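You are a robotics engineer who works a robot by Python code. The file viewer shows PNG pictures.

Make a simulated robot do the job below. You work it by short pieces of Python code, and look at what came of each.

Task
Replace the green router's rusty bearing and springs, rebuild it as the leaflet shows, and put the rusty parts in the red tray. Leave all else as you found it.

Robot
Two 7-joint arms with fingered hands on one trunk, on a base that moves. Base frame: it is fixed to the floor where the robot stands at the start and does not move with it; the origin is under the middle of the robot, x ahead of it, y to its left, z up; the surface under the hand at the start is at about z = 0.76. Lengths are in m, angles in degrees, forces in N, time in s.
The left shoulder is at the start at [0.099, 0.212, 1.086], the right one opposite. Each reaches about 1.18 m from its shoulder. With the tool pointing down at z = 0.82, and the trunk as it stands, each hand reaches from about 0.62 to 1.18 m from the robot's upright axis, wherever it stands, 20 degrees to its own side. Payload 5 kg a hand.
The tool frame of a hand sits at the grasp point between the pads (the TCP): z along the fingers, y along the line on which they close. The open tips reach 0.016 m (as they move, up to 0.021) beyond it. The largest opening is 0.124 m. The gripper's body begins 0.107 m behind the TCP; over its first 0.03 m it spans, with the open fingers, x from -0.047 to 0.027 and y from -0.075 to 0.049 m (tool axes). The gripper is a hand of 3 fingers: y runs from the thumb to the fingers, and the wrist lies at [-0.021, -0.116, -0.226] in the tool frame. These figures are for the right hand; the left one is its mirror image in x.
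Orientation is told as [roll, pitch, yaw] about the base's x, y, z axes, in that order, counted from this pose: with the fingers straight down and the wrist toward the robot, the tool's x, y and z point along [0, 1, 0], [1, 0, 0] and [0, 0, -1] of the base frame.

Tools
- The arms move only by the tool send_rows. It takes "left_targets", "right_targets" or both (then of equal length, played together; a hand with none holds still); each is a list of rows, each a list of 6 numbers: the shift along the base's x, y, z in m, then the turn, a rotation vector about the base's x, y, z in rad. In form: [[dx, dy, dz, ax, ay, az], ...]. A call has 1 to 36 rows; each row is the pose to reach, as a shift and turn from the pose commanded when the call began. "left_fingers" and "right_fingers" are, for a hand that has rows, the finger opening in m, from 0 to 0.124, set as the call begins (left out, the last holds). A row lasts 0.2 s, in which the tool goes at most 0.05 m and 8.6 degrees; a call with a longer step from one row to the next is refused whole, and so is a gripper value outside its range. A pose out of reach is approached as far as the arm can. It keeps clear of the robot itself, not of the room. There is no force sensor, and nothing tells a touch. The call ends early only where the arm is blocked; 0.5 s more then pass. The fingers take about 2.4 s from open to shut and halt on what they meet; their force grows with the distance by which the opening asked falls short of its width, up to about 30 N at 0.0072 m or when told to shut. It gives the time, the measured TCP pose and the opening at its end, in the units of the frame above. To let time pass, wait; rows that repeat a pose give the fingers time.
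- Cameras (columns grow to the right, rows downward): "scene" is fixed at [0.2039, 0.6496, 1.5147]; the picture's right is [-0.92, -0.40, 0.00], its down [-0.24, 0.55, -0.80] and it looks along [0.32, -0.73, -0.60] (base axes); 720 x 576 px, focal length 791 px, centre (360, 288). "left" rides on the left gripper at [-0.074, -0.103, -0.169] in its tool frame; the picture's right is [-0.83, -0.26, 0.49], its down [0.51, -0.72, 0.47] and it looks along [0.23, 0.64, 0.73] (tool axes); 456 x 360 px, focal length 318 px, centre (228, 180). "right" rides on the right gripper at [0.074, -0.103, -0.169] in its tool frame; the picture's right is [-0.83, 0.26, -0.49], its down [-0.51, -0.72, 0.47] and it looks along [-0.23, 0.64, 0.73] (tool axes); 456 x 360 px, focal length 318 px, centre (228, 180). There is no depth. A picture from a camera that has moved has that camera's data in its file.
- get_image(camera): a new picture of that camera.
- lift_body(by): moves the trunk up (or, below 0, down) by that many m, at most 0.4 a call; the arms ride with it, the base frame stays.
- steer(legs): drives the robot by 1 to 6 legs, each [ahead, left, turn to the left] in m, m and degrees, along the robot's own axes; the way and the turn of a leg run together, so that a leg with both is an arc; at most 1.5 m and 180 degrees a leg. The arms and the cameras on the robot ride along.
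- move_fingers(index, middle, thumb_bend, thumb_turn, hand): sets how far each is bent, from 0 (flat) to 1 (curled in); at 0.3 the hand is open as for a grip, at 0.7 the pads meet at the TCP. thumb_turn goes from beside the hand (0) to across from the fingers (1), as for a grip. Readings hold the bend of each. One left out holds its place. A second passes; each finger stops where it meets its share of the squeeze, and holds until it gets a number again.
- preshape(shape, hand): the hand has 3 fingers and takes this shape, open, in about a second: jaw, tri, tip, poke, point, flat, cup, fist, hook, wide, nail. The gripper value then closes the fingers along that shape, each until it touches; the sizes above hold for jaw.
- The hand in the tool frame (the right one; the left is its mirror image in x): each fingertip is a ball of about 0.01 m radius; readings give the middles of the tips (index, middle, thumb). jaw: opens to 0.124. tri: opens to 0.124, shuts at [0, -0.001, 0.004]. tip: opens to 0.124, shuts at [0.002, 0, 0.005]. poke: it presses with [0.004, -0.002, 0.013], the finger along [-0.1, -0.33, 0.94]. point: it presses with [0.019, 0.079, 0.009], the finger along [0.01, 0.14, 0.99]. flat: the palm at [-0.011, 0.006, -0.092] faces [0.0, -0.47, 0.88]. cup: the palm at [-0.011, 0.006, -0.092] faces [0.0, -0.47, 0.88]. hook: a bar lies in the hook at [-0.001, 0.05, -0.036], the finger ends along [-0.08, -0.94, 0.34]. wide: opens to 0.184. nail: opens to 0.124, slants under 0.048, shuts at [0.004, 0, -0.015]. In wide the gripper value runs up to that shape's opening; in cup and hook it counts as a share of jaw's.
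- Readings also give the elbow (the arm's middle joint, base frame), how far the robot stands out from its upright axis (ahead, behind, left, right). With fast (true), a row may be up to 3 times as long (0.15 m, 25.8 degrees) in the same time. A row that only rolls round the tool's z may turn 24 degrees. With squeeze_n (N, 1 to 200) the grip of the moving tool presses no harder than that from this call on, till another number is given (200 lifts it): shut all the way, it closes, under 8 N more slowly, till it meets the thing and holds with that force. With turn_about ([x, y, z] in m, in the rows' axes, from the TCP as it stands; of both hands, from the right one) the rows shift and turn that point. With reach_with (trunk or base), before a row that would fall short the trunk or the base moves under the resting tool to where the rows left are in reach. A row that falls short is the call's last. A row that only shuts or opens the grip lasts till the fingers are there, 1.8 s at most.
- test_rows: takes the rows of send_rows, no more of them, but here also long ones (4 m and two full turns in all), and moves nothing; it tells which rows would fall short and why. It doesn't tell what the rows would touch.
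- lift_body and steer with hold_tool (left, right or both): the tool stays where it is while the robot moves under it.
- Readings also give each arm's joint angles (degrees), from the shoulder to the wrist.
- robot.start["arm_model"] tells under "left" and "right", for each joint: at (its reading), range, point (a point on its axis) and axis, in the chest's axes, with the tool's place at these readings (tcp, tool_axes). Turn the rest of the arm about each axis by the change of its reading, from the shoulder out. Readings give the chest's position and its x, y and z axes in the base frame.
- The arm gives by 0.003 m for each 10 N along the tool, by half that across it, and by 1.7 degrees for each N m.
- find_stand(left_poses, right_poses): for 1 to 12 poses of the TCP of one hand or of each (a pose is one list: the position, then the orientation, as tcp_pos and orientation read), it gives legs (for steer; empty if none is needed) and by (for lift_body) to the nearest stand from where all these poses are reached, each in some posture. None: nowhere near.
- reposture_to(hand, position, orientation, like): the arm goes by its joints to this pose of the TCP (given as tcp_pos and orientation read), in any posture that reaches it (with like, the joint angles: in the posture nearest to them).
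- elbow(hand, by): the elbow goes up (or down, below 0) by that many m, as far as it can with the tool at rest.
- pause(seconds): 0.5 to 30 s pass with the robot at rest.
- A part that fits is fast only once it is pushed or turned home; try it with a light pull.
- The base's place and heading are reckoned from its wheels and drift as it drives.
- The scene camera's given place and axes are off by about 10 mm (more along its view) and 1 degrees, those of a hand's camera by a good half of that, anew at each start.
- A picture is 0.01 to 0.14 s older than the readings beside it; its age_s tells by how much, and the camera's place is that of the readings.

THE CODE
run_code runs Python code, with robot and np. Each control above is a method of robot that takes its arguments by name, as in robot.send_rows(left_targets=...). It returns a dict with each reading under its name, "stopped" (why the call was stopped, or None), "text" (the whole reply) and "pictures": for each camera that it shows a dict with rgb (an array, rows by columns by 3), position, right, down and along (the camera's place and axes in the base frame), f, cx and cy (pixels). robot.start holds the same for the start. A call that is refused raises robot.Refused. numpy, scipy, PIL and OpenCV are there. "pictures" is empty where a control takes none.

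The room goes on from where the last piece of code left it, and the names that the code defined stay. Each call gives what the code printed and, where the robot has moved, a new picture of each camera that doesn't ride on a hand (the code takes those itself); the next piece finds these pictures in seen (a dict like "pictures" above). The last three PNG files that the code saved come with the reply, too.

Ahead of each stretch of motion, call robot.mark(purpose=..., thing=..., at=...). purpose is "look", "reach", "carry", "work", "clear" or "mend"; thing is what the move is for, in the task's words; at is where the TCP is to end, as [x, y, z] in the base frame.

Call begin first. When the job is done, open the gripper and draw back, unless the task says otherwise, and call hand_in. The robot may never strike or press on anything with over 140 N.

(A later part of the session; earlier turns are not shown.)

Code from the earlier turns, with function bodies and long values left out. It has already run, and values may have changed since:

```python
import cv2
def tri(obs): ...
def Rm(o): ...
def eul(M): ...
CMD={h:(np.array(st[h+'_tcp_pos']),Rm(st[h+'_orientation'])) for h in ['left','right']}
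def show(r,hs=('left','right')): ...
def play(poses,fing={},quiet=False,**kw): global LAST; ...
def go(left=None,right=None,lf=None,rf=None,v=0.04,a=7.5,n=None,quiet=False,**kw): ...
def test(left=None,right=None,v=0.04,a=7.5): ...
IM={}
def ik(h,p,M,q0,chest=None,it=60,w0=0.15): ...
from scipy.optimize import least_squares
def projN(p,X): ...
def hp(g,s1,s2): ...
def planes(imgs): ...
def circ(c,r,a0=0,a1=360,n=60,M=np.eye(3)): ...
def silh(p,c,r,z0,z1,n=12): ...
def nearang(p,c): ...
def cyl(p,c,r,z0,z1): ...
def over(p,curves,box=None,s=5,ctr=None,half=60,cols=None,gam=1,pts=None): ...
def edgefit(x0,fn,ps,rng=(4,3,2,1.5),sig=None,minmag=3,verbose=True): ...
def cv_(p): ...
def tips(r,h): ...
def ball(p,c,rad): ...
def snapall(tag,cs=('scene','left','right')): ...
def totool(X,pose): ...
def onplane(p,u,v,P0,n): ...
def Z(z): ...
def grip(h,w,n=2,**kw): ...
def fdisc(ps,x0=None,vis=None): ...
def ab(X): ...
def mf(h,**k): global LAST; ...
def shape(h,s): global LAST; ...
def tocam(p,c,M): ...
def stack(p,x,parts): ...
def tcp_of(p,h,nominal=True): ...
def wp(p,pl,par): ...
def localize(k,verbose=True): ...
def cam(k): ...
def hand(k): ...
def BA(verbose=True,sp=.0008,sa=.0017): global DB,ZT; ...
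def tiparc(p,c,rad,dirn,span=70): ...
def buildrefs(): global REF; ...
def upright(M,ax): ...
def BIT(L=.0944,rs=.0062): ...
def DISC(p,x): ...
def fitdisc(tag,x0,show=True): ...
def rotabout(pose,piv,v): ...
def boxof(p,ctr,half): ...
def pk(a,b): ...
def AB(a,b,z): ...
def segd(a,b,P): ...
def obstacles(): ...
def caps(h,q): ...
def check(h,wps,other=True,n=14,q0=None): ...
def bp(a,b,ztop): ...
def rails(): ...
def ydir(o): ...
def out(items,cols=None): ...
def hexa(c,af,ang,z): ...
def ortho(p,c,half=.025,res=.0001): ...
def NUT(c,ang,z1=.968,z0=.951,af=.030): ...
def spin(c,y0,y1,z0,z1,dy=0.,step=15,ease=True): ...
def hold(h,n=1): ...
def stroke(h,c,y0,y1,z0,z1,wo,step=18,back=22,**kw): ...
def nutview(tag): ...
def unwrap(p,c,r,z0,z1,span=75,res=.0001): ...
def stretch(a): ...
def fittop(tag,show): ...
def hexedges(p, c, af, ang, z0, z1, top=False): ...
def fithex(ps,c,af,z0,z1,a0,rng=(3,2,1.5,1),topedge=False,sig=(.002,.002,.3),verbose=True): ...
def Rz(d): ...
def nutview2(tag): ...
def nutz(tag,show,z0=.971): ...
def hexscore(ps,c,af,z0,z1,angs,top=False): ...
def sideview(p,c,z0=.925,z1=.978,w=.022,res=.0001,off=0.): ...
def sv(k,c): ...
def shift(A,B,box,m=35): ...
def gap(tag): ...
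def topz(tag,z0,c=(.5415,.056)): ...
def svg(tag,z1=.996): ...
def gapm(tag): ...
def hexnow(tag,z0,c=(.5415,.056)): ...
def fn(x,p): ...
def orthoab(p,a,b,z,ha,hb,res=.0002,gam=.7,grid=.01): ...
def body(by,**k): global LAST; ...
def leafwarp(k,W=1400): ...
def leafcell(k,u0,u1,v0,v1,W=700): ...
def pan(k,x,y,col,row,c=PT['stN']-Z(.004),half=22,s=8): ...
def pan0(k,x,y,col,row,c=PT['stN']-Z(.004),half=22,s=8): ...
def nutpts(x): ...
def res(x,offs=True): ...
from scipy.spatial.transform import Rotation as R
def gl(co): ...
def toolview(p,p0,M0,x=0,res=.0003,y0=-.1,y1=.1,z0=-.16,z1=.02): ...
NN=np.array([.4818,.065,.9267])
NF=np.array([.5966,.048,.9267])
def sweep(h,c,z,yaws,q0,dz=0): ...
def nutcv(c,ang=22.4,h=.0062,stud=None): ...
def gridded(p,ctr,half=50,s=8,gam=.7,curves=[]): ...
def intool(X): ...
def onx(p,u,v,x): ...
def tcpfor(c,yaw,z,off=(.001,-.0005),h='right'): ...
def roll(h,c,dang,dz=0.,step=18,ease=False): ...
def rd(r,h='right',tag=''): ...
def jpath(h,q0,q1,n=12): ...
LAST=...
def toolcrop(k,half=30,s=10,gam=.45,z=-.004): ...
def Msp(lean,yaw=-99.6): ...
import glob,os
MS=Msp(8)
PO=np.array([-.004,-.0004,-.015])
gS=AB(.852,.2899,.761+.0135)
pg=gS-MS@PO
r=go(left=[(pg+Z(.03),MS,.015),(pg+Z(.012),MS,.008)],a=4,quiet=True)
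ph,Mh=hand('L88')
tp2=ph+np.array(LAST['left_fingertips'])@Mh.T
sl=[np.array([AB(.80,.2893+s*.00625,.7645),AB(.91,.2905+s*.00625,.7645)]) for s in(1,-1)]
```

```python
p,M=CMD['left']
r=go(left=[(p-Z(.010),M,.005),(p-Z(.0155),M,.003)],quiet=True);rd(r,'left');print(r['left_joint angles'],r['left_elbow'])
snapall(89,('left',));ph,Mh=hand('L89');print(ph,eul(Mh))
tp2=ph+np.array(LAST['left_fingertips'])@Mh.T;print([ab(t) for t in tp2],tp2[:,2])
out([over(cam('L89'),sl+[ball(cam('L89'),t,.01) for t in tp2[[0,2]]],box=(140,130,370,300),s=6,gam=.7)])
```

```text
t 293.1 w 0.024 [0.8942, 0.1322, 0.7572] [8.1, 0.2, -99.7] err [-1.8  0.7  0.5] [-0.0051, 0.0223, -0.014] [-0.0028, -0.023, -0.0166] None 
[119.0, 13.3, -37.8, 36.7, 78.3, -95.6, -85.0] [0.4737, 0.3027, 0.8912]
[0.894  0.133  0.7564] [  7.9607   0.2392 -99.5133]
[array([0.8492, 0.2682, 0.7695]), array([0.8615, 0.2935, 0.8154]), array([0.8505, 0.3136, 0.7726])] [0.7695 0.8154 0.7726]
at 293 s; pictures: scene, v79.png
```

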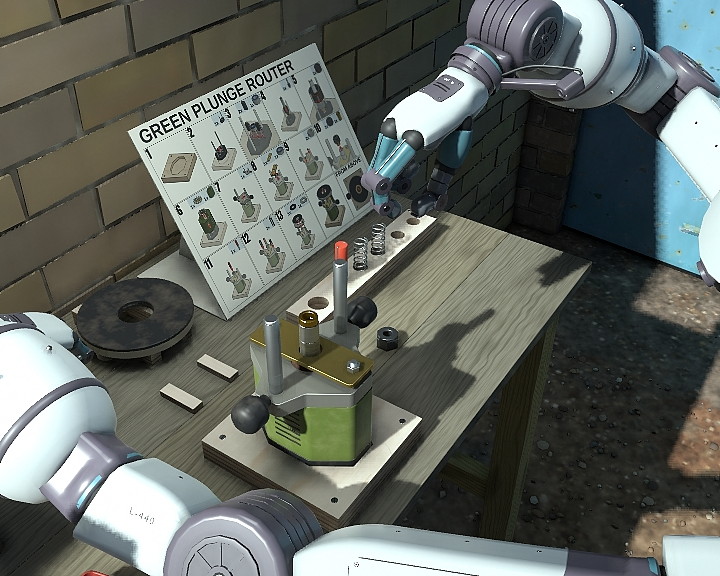

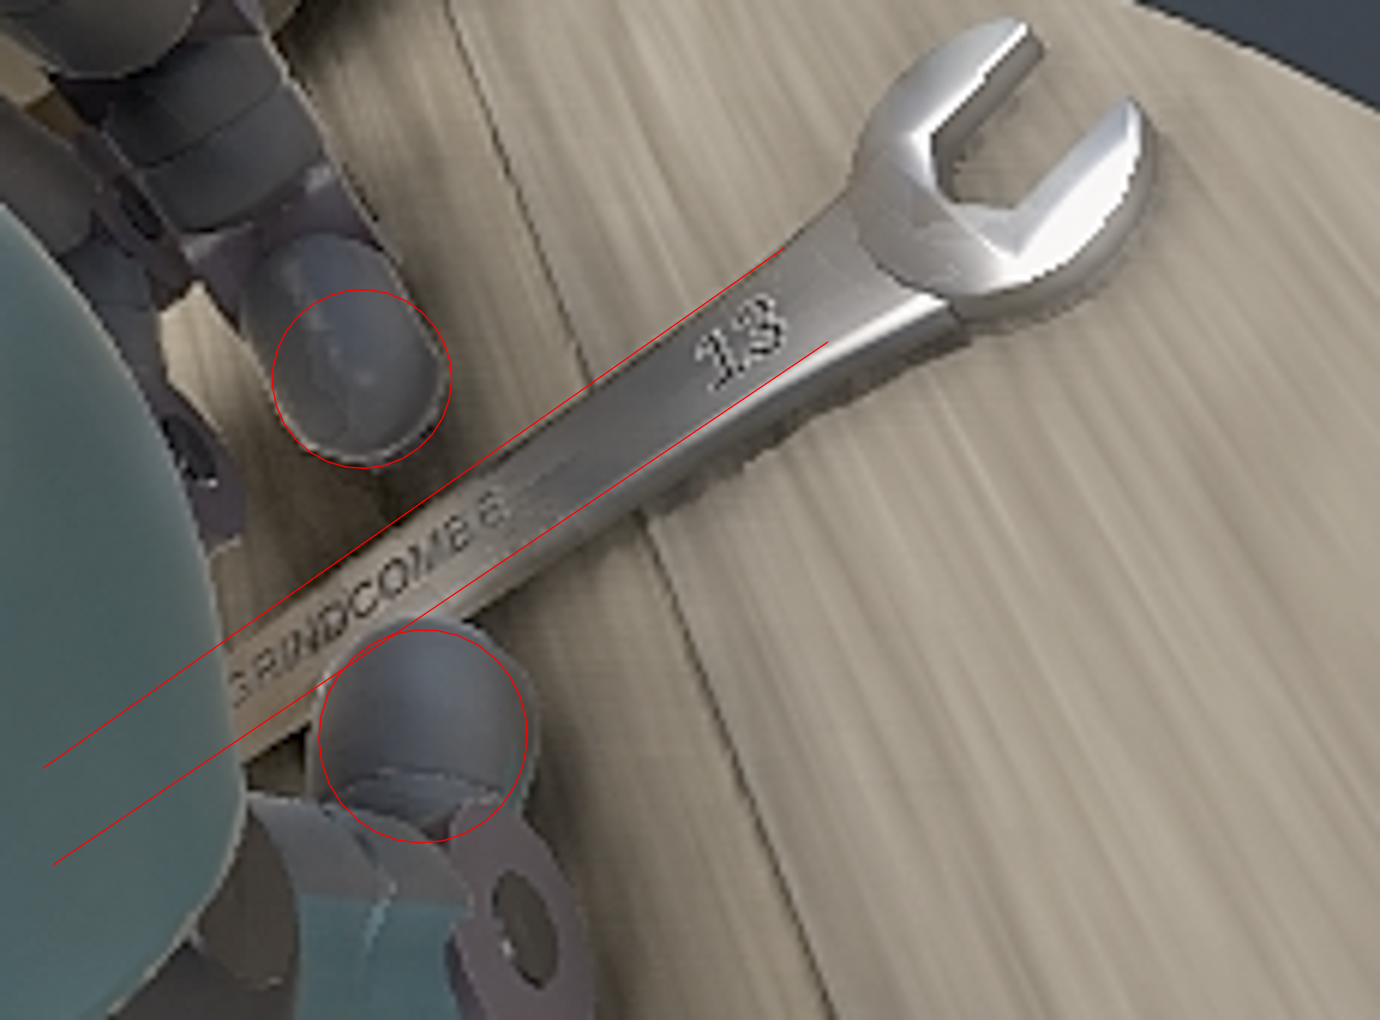

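```python
p,M=CMD['left']
r=play({'left':[(p-Z(.002),M)]*2},quiet=True);rd(r,'left')
r=play({'left':hold('left',2)},{'left':0.},quiet=True,squeeze_n=5);rd(r,'left')
snapall(90,('left',));ph,Mh=hand('L90');print(ph,eul(Mh))
tp2=ph+np.array(LAST['left_fingertips'])@Mh.T;print([ab(t) for t in tp2],tp2[:,2])
out([over(cam('L90'),sl+[ball(cam('L90'),t,.01) for t in tp2[[0,2]]],box=(140,130,370,300),s=6,gam=.7)])
```

```text
t 293.8 w 0.0248 [0.8922, 0.1306, 0.757] [8.1, 0.2, -99.7] err [-3.8 -0.9  2.3] [-0.0046, 0.0216, -0.0146] [-0.0028, -0.023, -0.0166] None 
 t 295.7 w 0.0077 [0.8927, 0.1318, 0.7562] [8.1, 0.2, -99.7] err [-3.3  0.3  1.5] [-0.0059, 0.0119, -0.0149] [-0.0028, -0.0155, -0.0158] None 
[0.8926 0.1347 0.7566] [  7.931    0.1759 -99.4248]
[array([0.8464, 0.2801, 0.7705]), array([0.8581, 0.2965, 0.8233]), array([0.849 , 0.3076, 0.7719])] [0.7705 0.8233 0.7719]
at 296 s; pictures: scene, v80.png
```

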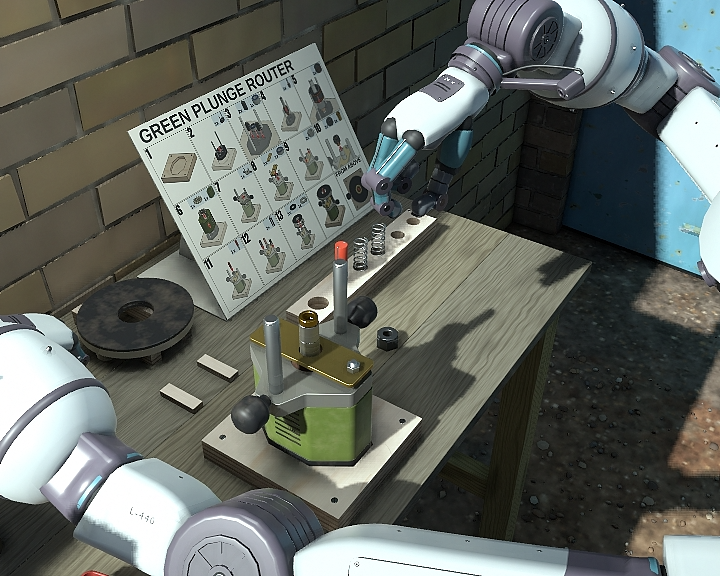

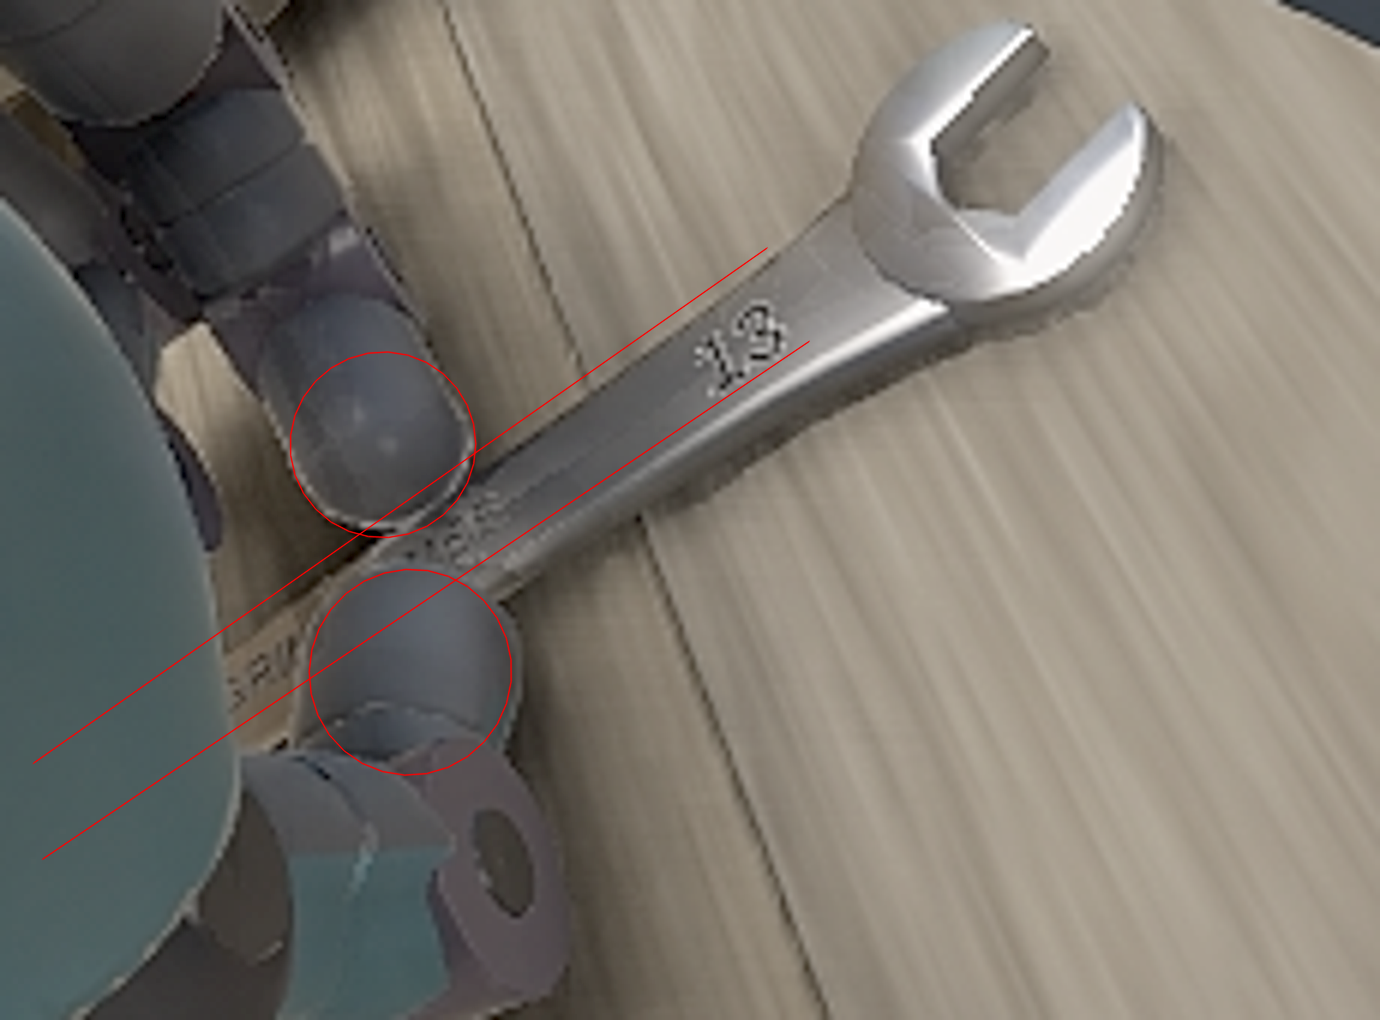

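```python
SPREL=(CMD['left'][0].copy(),CMD['left'][1].copy());SPREAD=(np.array(LAST['left_tcp_pos']),Rm(LAST['left_orientation']))
p,M=CMD['left']
r=play({'left':hold('left',2)},{'left':0.},quiet=True,squeeze_n=20);rd(r,'left')
snapall(91,('left',))
robot.mark(purpose='carry',thing='spanner',at=[float(x) for x in p+Z(.025)])
r=play({'left':[(p+Z(z),M) for z in(.005,.013,.021,.025)]},quiet=True);rd(r,'left')
snapall(92,('left',))
out([over(cam(k),[],box=(160,120,360,280),s=4,gam=.7) for k in['L91','L92']],2)
```

```text
t 296.6 w 0.0056 [0.8929, 0.1339, 0.7574] [8.0, 0.2, -99.7] err [-3.1  2.4  2.7] [-0.0057, 0.0127, -0.0137] [-0.0028, -0.0155, -0.0158] None 
 t 297.8 w 0.0033 [0.8933, 0.1332, 0.7795] [8.1, 0.2, -99.7] err [-2.7  1.7 -0.2] [-0.0062, 0.0108, -0.0136] [-0.0024, -0.0152, -0.0154] None
at 298 s; pictures: scene, v81.png
```

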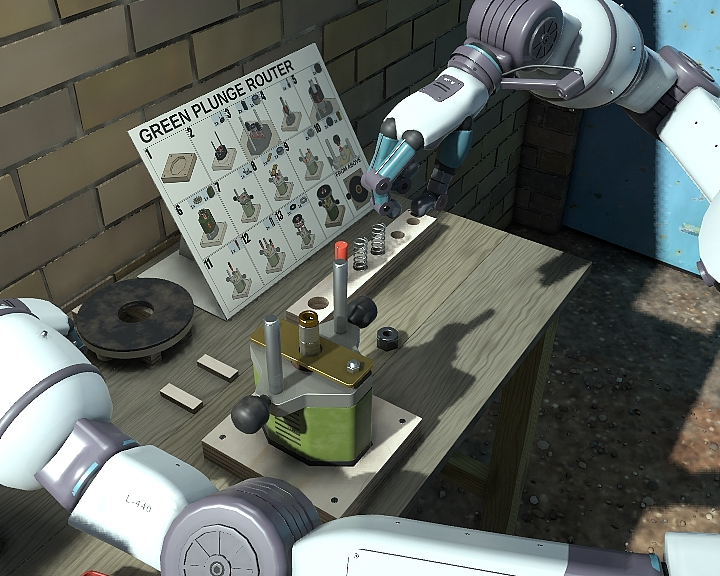

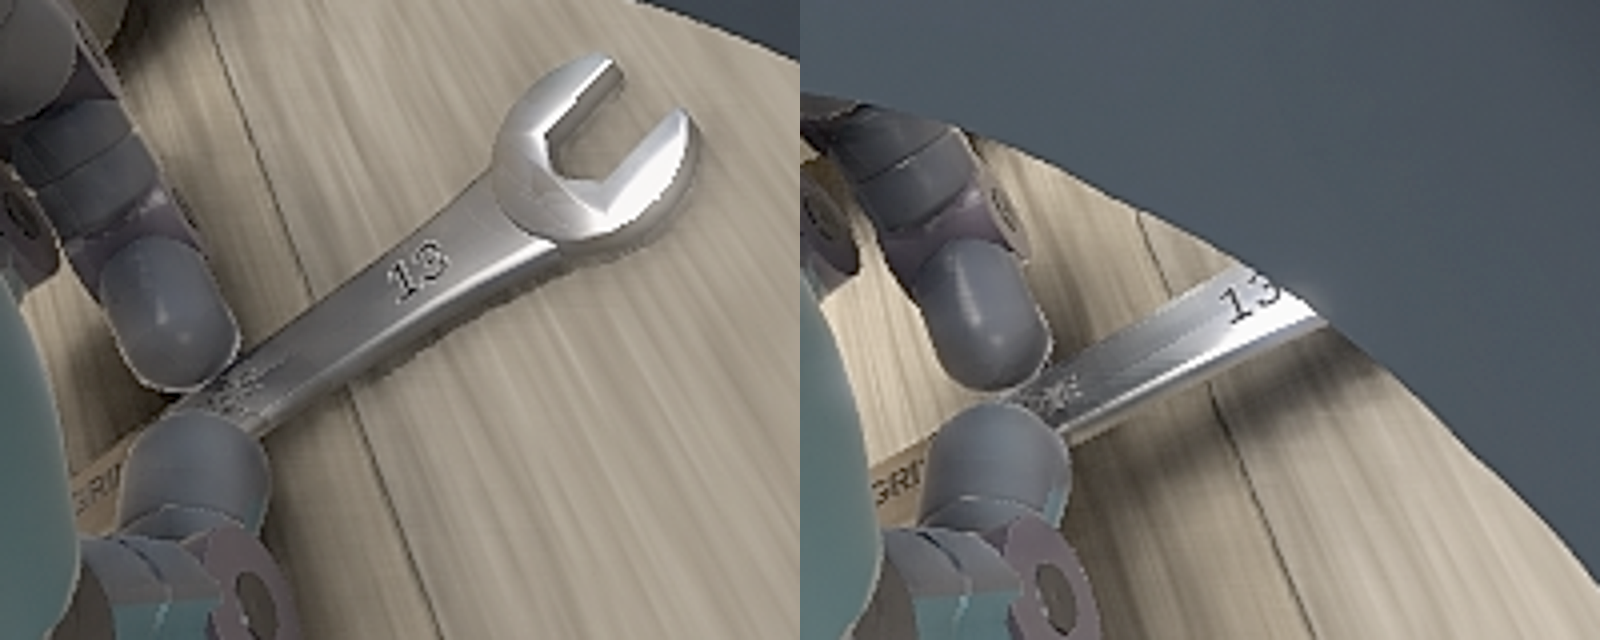

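```python
out([orthoab(cam('L89'),.782,.289,.7665,.03,.025,res=.00005,gam=.8,grid=.005)])
out([gridded(cam('L89'),AB(.776,.287,.7665),(38,36),14,gam=.8)])
```

```text
box (267, 115, 343, 187)
at 298 s; pictures: v82.png, v83.png
```

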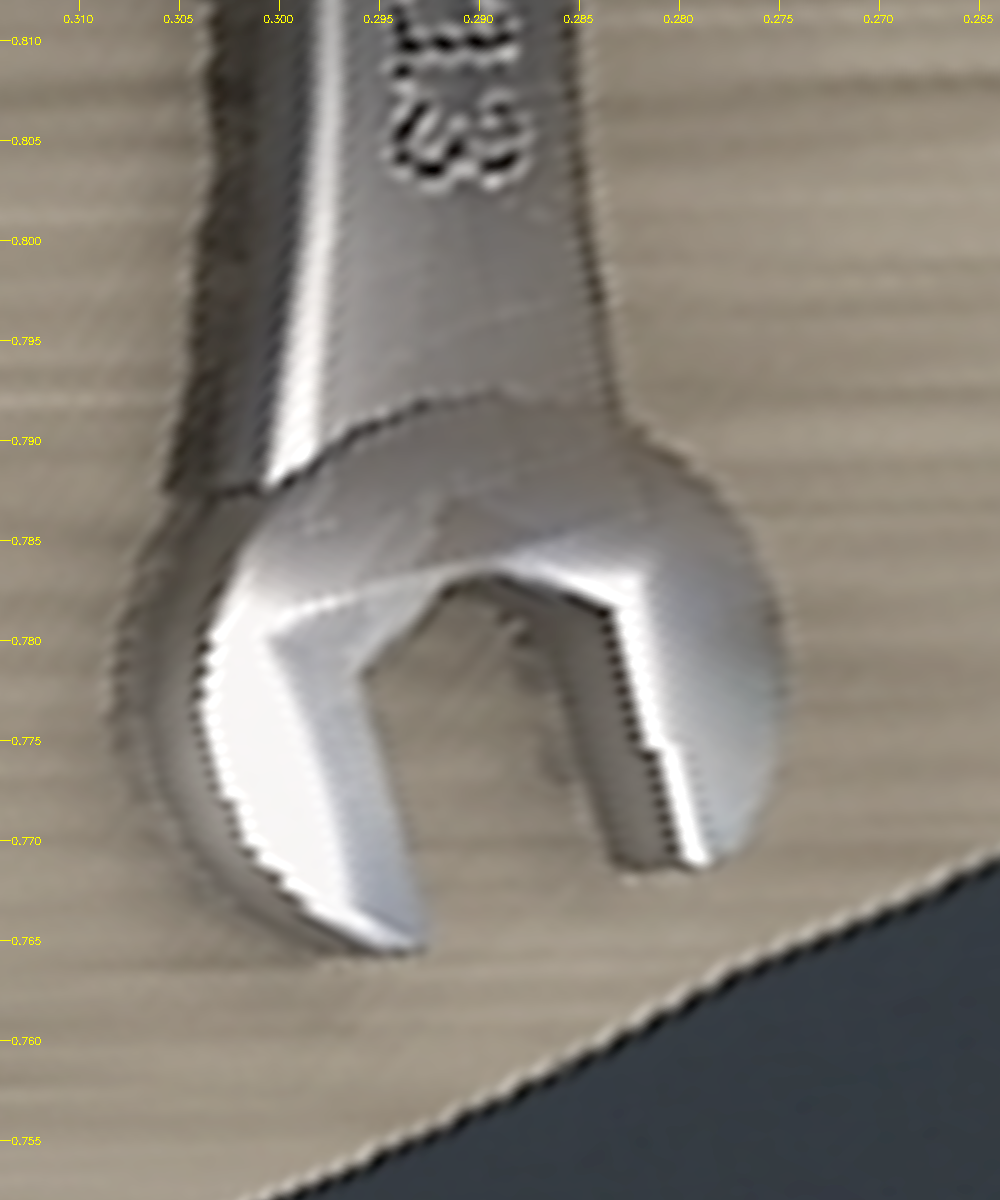

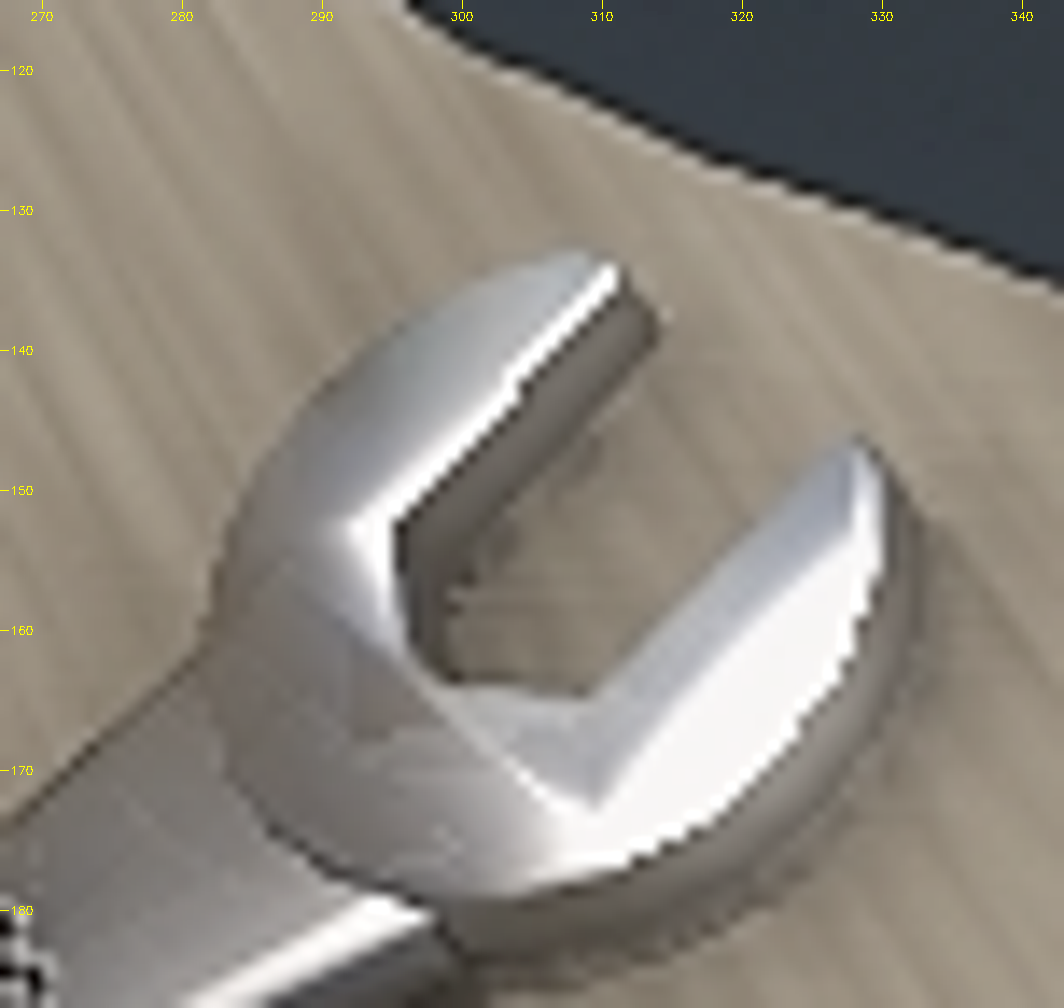

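```python
def RZ(d): return R.from_euler('z',d,degrees=True).as_matrix()
SA=14.3
def st(s,t,w=0): return np.c_[np.atleast_1d(s),np.atleast_1d(t),np.zeros(len(np.atleast_1d(s)))+w]@RZ(SA).T*1e-3
def spmodel():
    t=np.linspace(0,1,8);o={}
    o['wl']=st(3.5-12.5*t,6.8+0*t,-.3);o['wr']=st(3.5-12.5*t,-6.8+0*t,-.3)
    o['wlb']=st(3.5-12.5*t,6.8+0*t,-5.2);o['wrb']=st(3.5-12.5*t,-6.8+0*t,-5.2)
    o['bl']=st(7.6-3.7*t,6.8*t,-.3);o['br']=st(7.6-3.7*t,-6.8*t,-.3)
    a=np.radians(np.linspace(30,132,12))
    o['ol']=st(.8+14.9*np.cos(a),14.7*np.sin(a),-.6);a=np.radians(np.linspace(52,132,12));o['or']=st(.8+14.9*np.cos(a),-14.5*np.sin(a),-.6)
    u=np.array([15,20,25,30,36,43,50,60,80,100,120,135]);hw=np.array([8.4,7.6,7.1,6.75,6.5,6.35,6.25,6.25,6.25,6.25,6.3,6.6])
    o['hl']=np.c_[u,1.9+hw,0*u-1.2]*1e-3;o['hr']=np.c_[u,1.9-hw,0*u-1.2]*1e-3
    o['ring']=circ([.1535,.0019,.001],.010,n=24)
    return o
SPM=spmodel()
Xs0=AB(.7764,.2888,.7665);Ms0=RZ(-10.3+.3)
def spcv(X,M,keys=None): return [X+SPM[k]@M.T for k in (keys or SPM)]
out([over(cam('L89'),spcv(Xs0,Ms0),box=(180,110,350,260),s=5,gam=.8),over(cam('R26'),spcv(Xs0,Ms0),box=(0,110,120,250),s=5,gam=.8)],2)
ph,Mh=hand('L91');SPT=((Xs0-ph)@Mh,Mh.T@Ms0);print(SPT)
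def handfor(X,M,spt=None):
    x,m=spt or SPT;Mh=M@m.T;return X-Mh@x,Mh
def sppose(c,slot,back=0,dz=0,tilt=0):
    M=RZ(slot-SA);return np.r_[c[:2],.9207+.0057+dz]+back*RZ(slot)[:,0],M
def sweepL(poses,q0,dz=0):
    q=np.array(q0,float);O=obstacles()
    for tag,(p,M) in poses:
        q,e=ik('left',p-Z(dz),M,q,it=80,w0=.05);cl={}
        for nm,a,b,r in caps('left',q):
            for k,P in O.items():
                v=segd(a+Z(dz),b+Z(dz),P).min()-r
                if v<cl.get(k,(9,))[0]: cl[k]=(round(float(v),3),nm)
        print(tag,p.round(3),eul(M).round(),round(e,4),q.round(),{k:v for k,v in cl.items() if v[0]<.04})
for dz in(0,.1):
    print('trunk',dz)
    sweepL([(('F',s),handfor(*sppose(NF,s))) for s in(-8,22,52,82)]+[(('N',s),handfor(*sppose(NN,s))) for s in(112,142,172,202)],LAST['left_joint angles'],dz)
```

```text
(array([-0.0762,  0.0026, -0.0216]), array([[ 0.9901,  0.007 ,  0.1399],
       [ 0.0077, -1.    , -0.0047],
       [ 0.1398,  0.0057, -0.9902]]))
trunk 0
('F', -8) [0.67  0.021 0.916] [   8.    0. -112.] 0.0 [129.  31. -64.  86. 113. -87. -56.] {}
('F', 22) [0.674 0.062 0.916] [  8.   0. -82.] 0.0 [129.  40. -64.  97.  99. -77. -27.] {}
('F', 52) [0.657 0.099 0.916] [  8.   0. -52.] 0.0 [130.  46. -66. 109.  83. -77.   8.] {}
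('F', 82) [0.623 0.122 0.916] [  8.   0. -22.] 0.0 [137.  48. -74. 118.  71. -86.  44.] {'cols': (0.033, 'hand')}
('N', 112) [0.468 0.142 0.916] [8. 0. 8.] 0.0 [ 155.   50.  -86.  138.   79. -103.   89.] {'cols': (0.027, 'hand')}
('N', 142) [0.431 0.125 0.916] [ 8.  0. 38.] 0.0 [ 165.   39.  -96.  136.   95. -112.  125.] {}
('N', 172) [0.408 0.092 0.916] [ 8.  0. 68.] 0.0114 [ 168.   29. -102.  128.  114. -113.  157.] {}
('N', 202) [0.404 0.051 0.916] [ 8.  0. 98.] 0.088 [ 168.   22. -111.  119.  133. -107.  170.] {'cols': (0.023, 'cam'), 'body': (0.029, 'hand')}
trunk 0.1
('F', -8) [0.67  0.021 0.916] [   8.    0. -112.] 0.0 [119.  32. -62.  89. 106. -85. -58.] {}
('F', 22) [0.674 0.062 0.916] [  8.   0. -82.] 0.0 [119.  41. -63. 100.  92. -74. -28.] {}
('F', 52) [0.657 0.099 0.916] [  8.   0. -52.] 0.0 [120.  47. -66. 112.  75. -72.   8.] {}
('F', 82) [0.623 0.122 0.916] [  8.   0. -22.] 0.0 [128.  50. -76. 121.  61. -82.  46.] {'cols': (0.033, 'hand')}
('N', 112) [0.468 0.142 0.916] [8. 0. 8.] 0.0002 [149.  50. -96. 142.  67. -99.  95.] {'cols': (0.027, 'hand')}
('N', 142) [0.431 0.125 0.916] [ 8.  0. 38.] 0.0 [ 160.   37. -106.  140.   85. -106.  132.] {}
('N', 172) [0.408 0.092 0.916] [ 8.  0. 68.] 0.0 [ 163.   27. -109.  132.  106. -106.  162.] {}
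('N', 202) [0.404 0.051 0.916] [ 8.  0. 98.] 0.0856 [ 168.   16. -122.  122.  129.  -93.  170.] {'cols': (0.027, 'cam')}
at 298 s; pictures: v84.png
```

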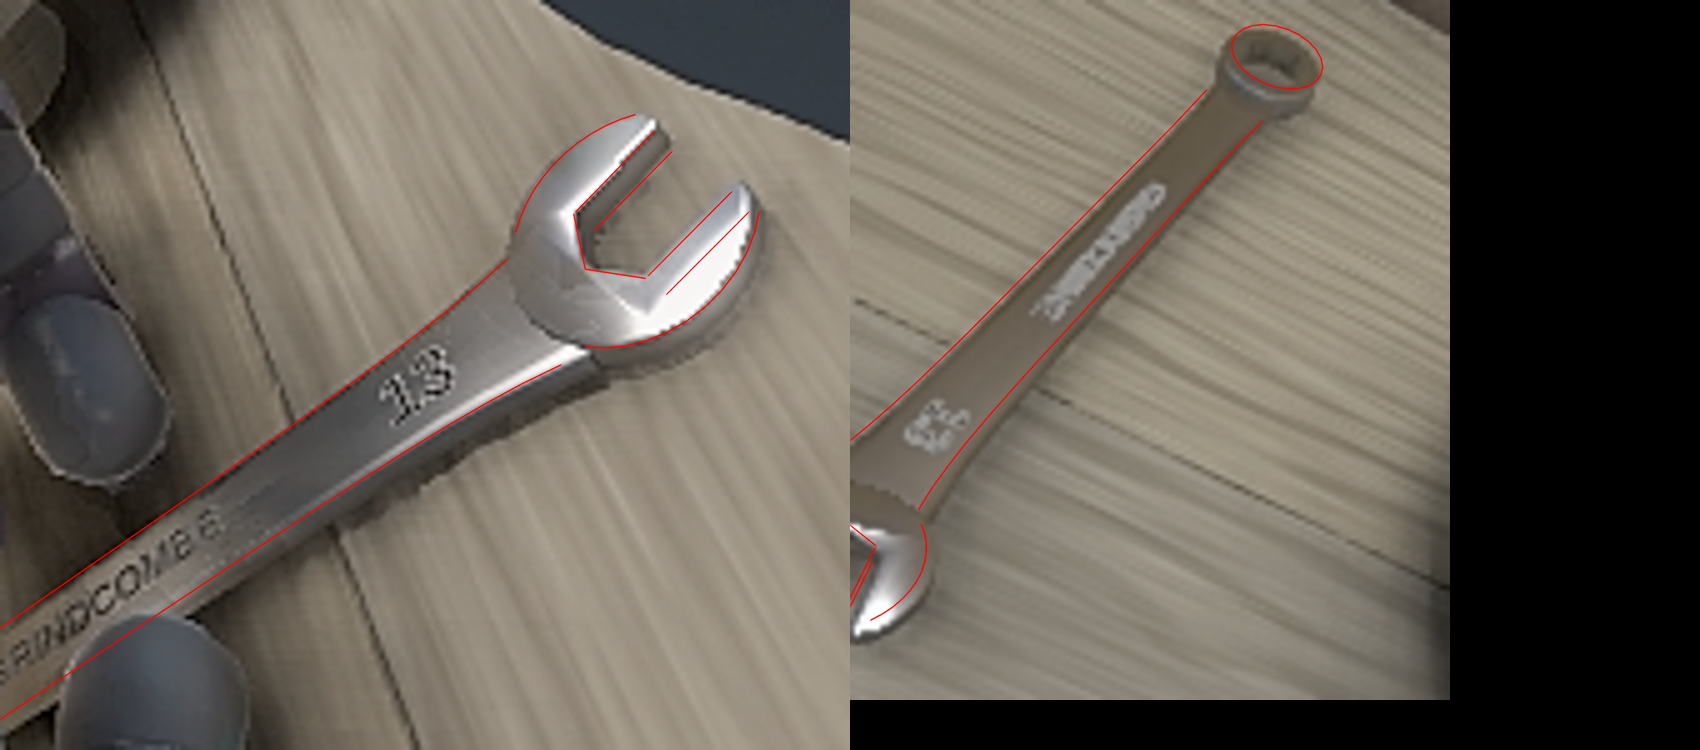

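```python
pF,MF=handfor(*sppose(NF,-7.6,back=.032,dz=.014))
p,M=CMD['left']
wp_=[(p+[-.03,.008,.045],M,.02),(np.array([.77,.10,.90]),M),(pF+[.012,.008,.012],MF),(pF,MF,.012)]
check('left',wp_)
robot.mark(purpose='carry',thing='spanner to the far nut',at=[float(x) for x in pF])
r=go(left=wp_,v=.028,a=5,quiet=True);rd(r,'left');print(r['left_joint angles'],r['left_elbow'])
snapall(93)
ph,Mh=hand('L93');Xs,Ms=ph+Mh@SPT[0],Mh@SPT[1]
out([cam('S93')['rgb'],over(cam('R93'),spcv(Xs,Ms),box=(0,0,456,360),s=2),over(cam('L93'),spcv(Xs,Ms),box=(0,0,456,360),s=2)],2)
```

```text
left ikerr 0.0 [131.  29. -65.  79. 113. -89. -59.] {'body': (0.04, 'fore'), 'table': (0.068, 'fore')}
 t 301.1 w 0.0038 [0.7003, 0.0188, 0.9309] [8.1, 0.3, -111.4] err [-2.1  1.3  1.2] [-0.006, 0.0101, -0.0141] [-0.0024, -0.0152, -0.0154] None 
[120.3, 21.7, -44.6, 79.4, 98.3, -101.4, -55.2] [0.4574, 0.365, 0.9032]
at 301 s; pictures: scene, v85.png
```

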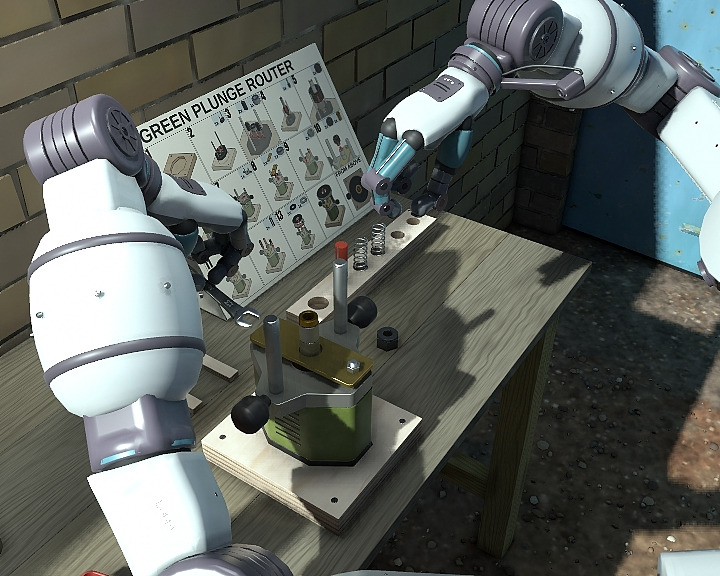

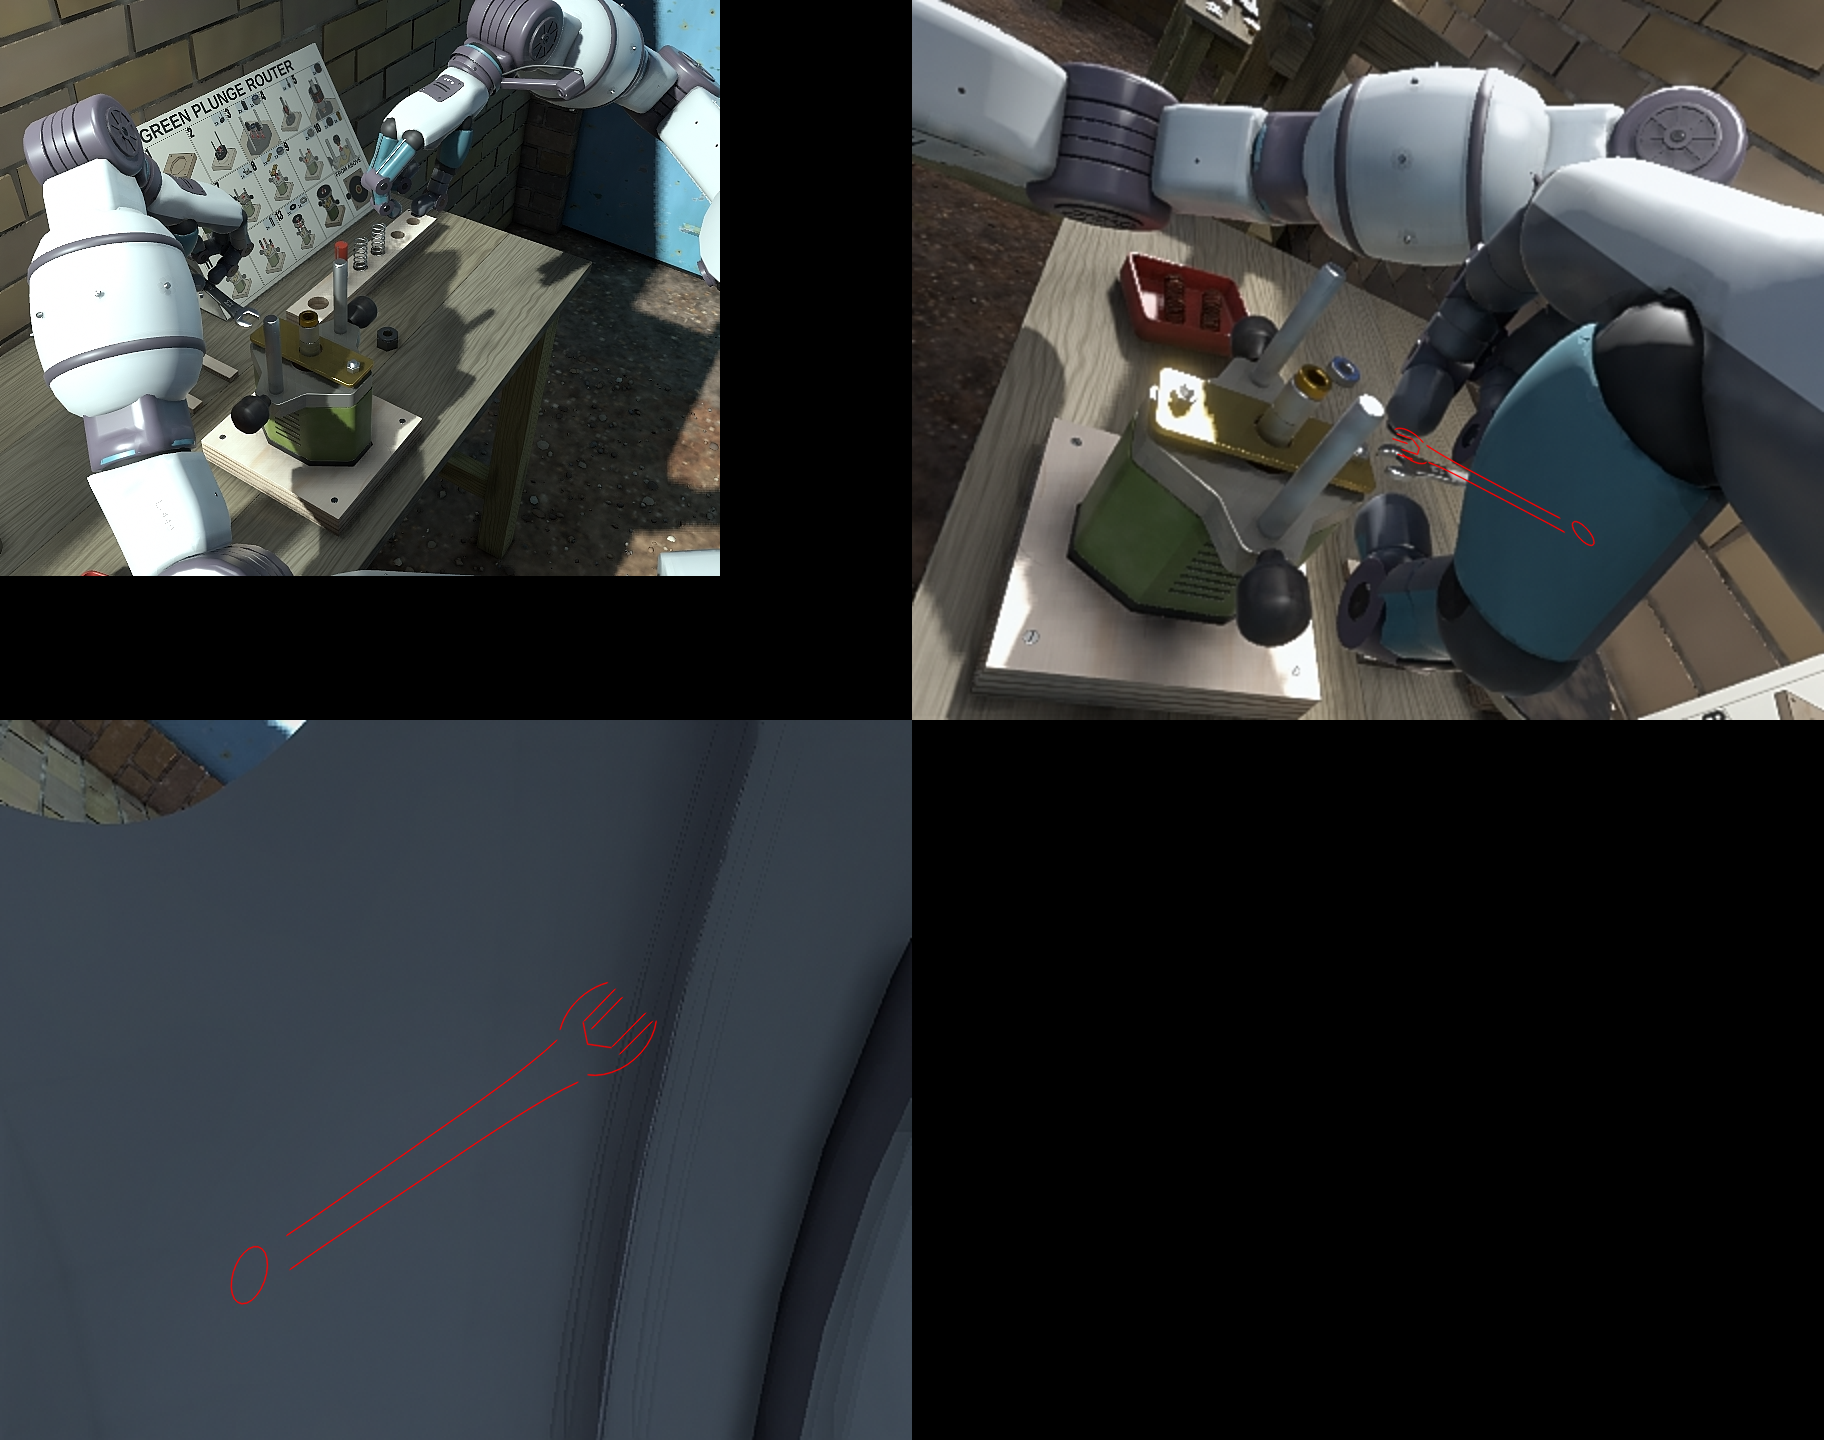

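```python
localize('R93')
out([gridded(cam('S93'),Xs+Ms@[.03,0,0],(50,42),8,gam=.55,curves=spcv(Xs,Ms)),gridded(cam('R93'),Xs+[0,0,-.005],(40,34),10,gam=.7,curves=nutcv(NF,stud=.9312))],2)
```

```text
R93 6 dp [0.2 0.3 0.1] [ 0.   -0.    0.04] sd [0.71 0.67 0.7 ]
box (179, 253, 279, 337)
box (207, 191, 287, 259)
at 301 s; pictures: v86.png
```

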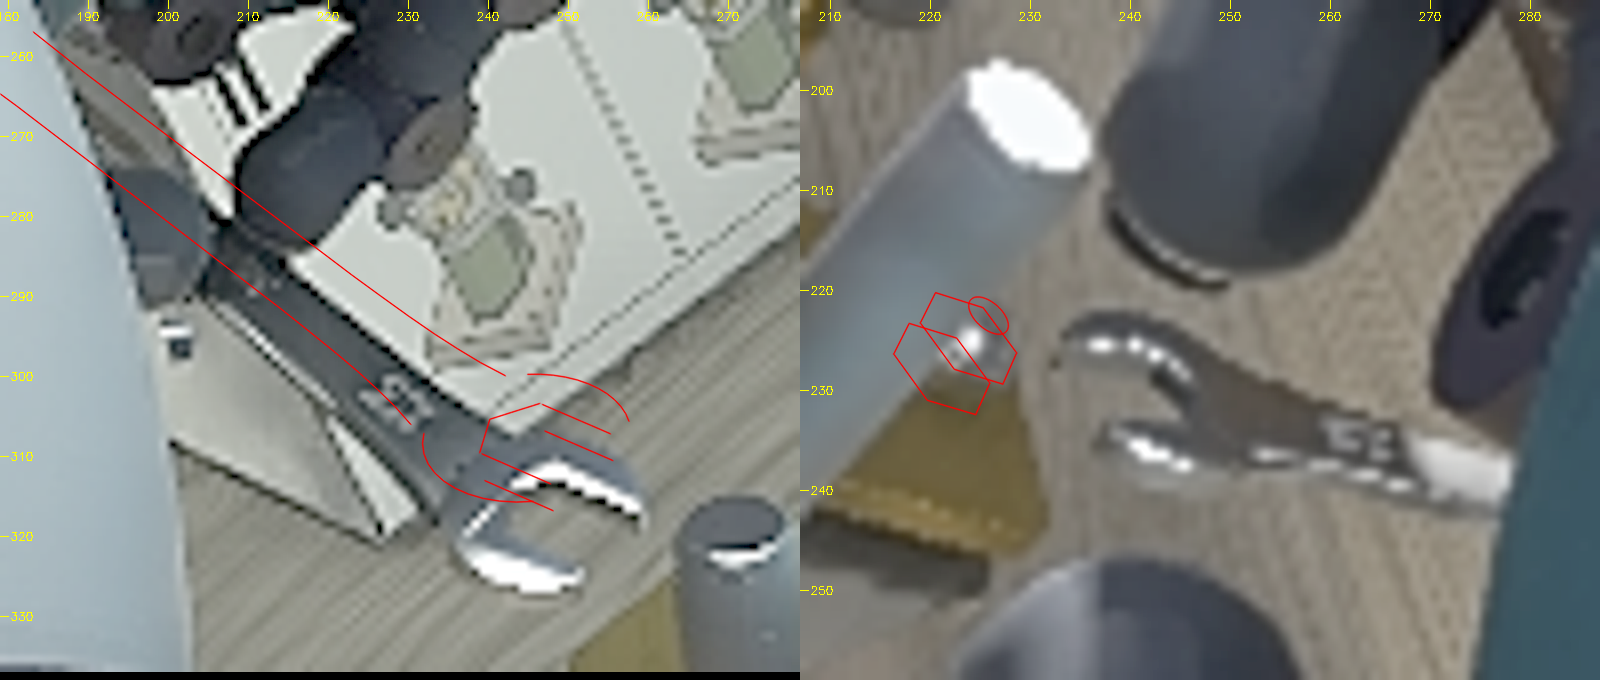

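```python
SPF={'tl':st(-10.2,7.0,-.8)[0],'tr':st(-10.2,-7.0,-.8)[0],'n13':np.array([.0318,.0023,-.001]),'apex':st(7.5,0,-.3)[0]}
print([ (k,projN(cam('L89'),Xs0+Ms0@v).round(1)) for k,v in SPF.items()])
def spfit(obs,X0,M0,prior=None,sig=(.01,.01,.01,.15,.3,.3)):
    def pose(x): return X0+x[:3],M0@R.from_rotvec(x[3:]).as_matrix()
    def f(x):
        X,M=pose(x);e=[]
        for k,nm,u,v in obs: e+=list((projN(cam(k),X+M@SPF[nm])-[u,v])/.5)
        if prior is not None: e+=list(((prior-X)@M-[.072,.0019,.0035])/[.004,.0012,.002])
        return np.r_[e,x/np.array(sig)]
    s=least_squares(f,np.zeros(6),x_scale=1e-3);X,M=pose(s.x)
    print('res',s.fun[:-6].round(1),'sd',np.sqrt(np.diag(np.linalg.inv(s.jac.T@s.jac))).round(4));print('X',X.round(4),'roll,pitch,yaw',R.from_matrix(M).as_euler('xyz',degrees=True).round(1));return X,M
def pinch(h,k=None):
    r=LAST if k is None else IM[k]['last'];t=tips(r,h);return (t[0]+t[2])/2
obs=[('S93','tl',251.5,325.3),('R93','tl',233.3,224.3),('S93','tr',259.3,317),('R93','tr',237.5,234),('S93','n13',228.5,303.2),('R93','n13',263,235)]
for nm in['tl','tr','n13']: print(nm,tri([(cam(k),u,v) for k,n_,u,v in obs if n_==nm]))
print('pinch',pinch('left'),tips(LAST,'left'))
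Xs,Ms=spfit(obs,Xs,Ms,prior=pinch('left'))
print((pinch('left')-Xs)@Ms)
out([gridded(cam('S93'),Xs+Ms@[.03,0,0],(50,42),8,gam=.55,curves=spcv(Xs,Ms)+[ball(cam('S93'),t,.01) for t in tips(LAST,'left')[[0,2]]]),gridded(cam('R93'),Xs,(40,34),10,gam=.7,curves=spcv(Xs,Ms))],2)
```

```text
[('tl', array([328.6, 147.4])), ('tr', array([312.5, 134.9])), ('n13', array([263.3, 188.4])), ('apex', array([297.2, 163.7]))]
tl (array([0.6156, 0.0537, 0.9253]), [array([0., 0.]), array([ 0., -0.])])
tr (array([0.6153, 0.0371, 0.9258]), [array([-0.1, -0.1]), array([-0.1,  0. ])])
n13 (array([0.6562, 0.0374, 0.9322]), [array([-0., -0.]), array([-0.,  0.])])
pinch [0.6954 0.0234 0.9449] [[0.6892 0.0122 0.944 ]
 [0.7058 0.0208 0.9941]
 [0.7016 0.0345 0.9459]]
res [ 0.8 -1.2  1.   1.8 -0.9  1.  -1.1 -1.7  0.2 -0.3  0.1  0.   0.8 -0.6
  0.4] sd [0.0003 0.0003 0.0004 0.0543 0.0158 0.0134]
X [0.6254 0.0448 0.928 ] roll,pitch,yaw [ -0.6  -9.8 -18. ]
[0.075  0.0012 0.0043]
box (181, 260, 281, 344)
box (202, 195, 282, 263)
at 301 s; pictures: v87.png
```

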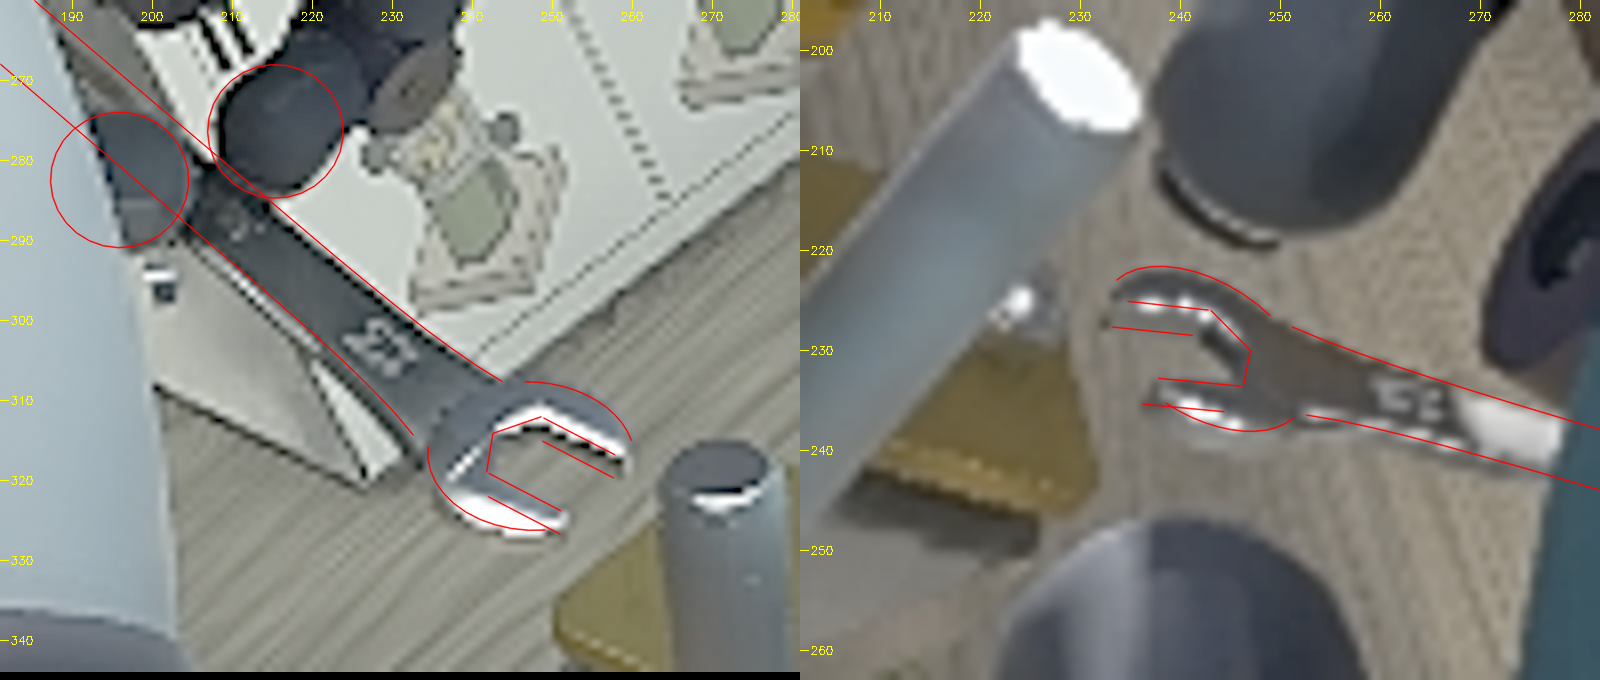

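```python
pr,Mr=np.array(LAST['left_tcp_pos']),Rm(LAST['left_orientation'])
SPT1=((Xs-pr)@Mr,Mr.T@Ms);print(SPT1)
ph,Mh=hand('L92');X9,M9=ph+Mh@SPT1[0],Mh@SPT1[1]
out([gridded(cam('L92'),ph+Mh@[-.03,0,-.01],(70,50),6,gam=.7,curves=spcv(X9,M9)+[circ(X9+M9@SPF['n13'],.003,M=M9)]),gridded(cam('L92'),ph+Mh@[-.03,0,-.01],(70,50),6,gam=.7,curves=spcv(ph+Mh@SPT[0],Mh@SPT[1])+[circ(ph+Mh@SPT[0]+Mh@SPT[1]@SPF['n13'],.003,M=M9)])],2)
```

```text
(array([-0.0789,  0.0031, -0.0083]), array([[ 0.9979, -0.0583, -0.0299],
       [-0.0585, -0.9983, -0.0062],
       [-0.0295,  0.0079, -0.9995]]))
box (174, 153, 314, 253)
box (174, 153, 314, 253)
at 301 s; pictures: v88.png
```

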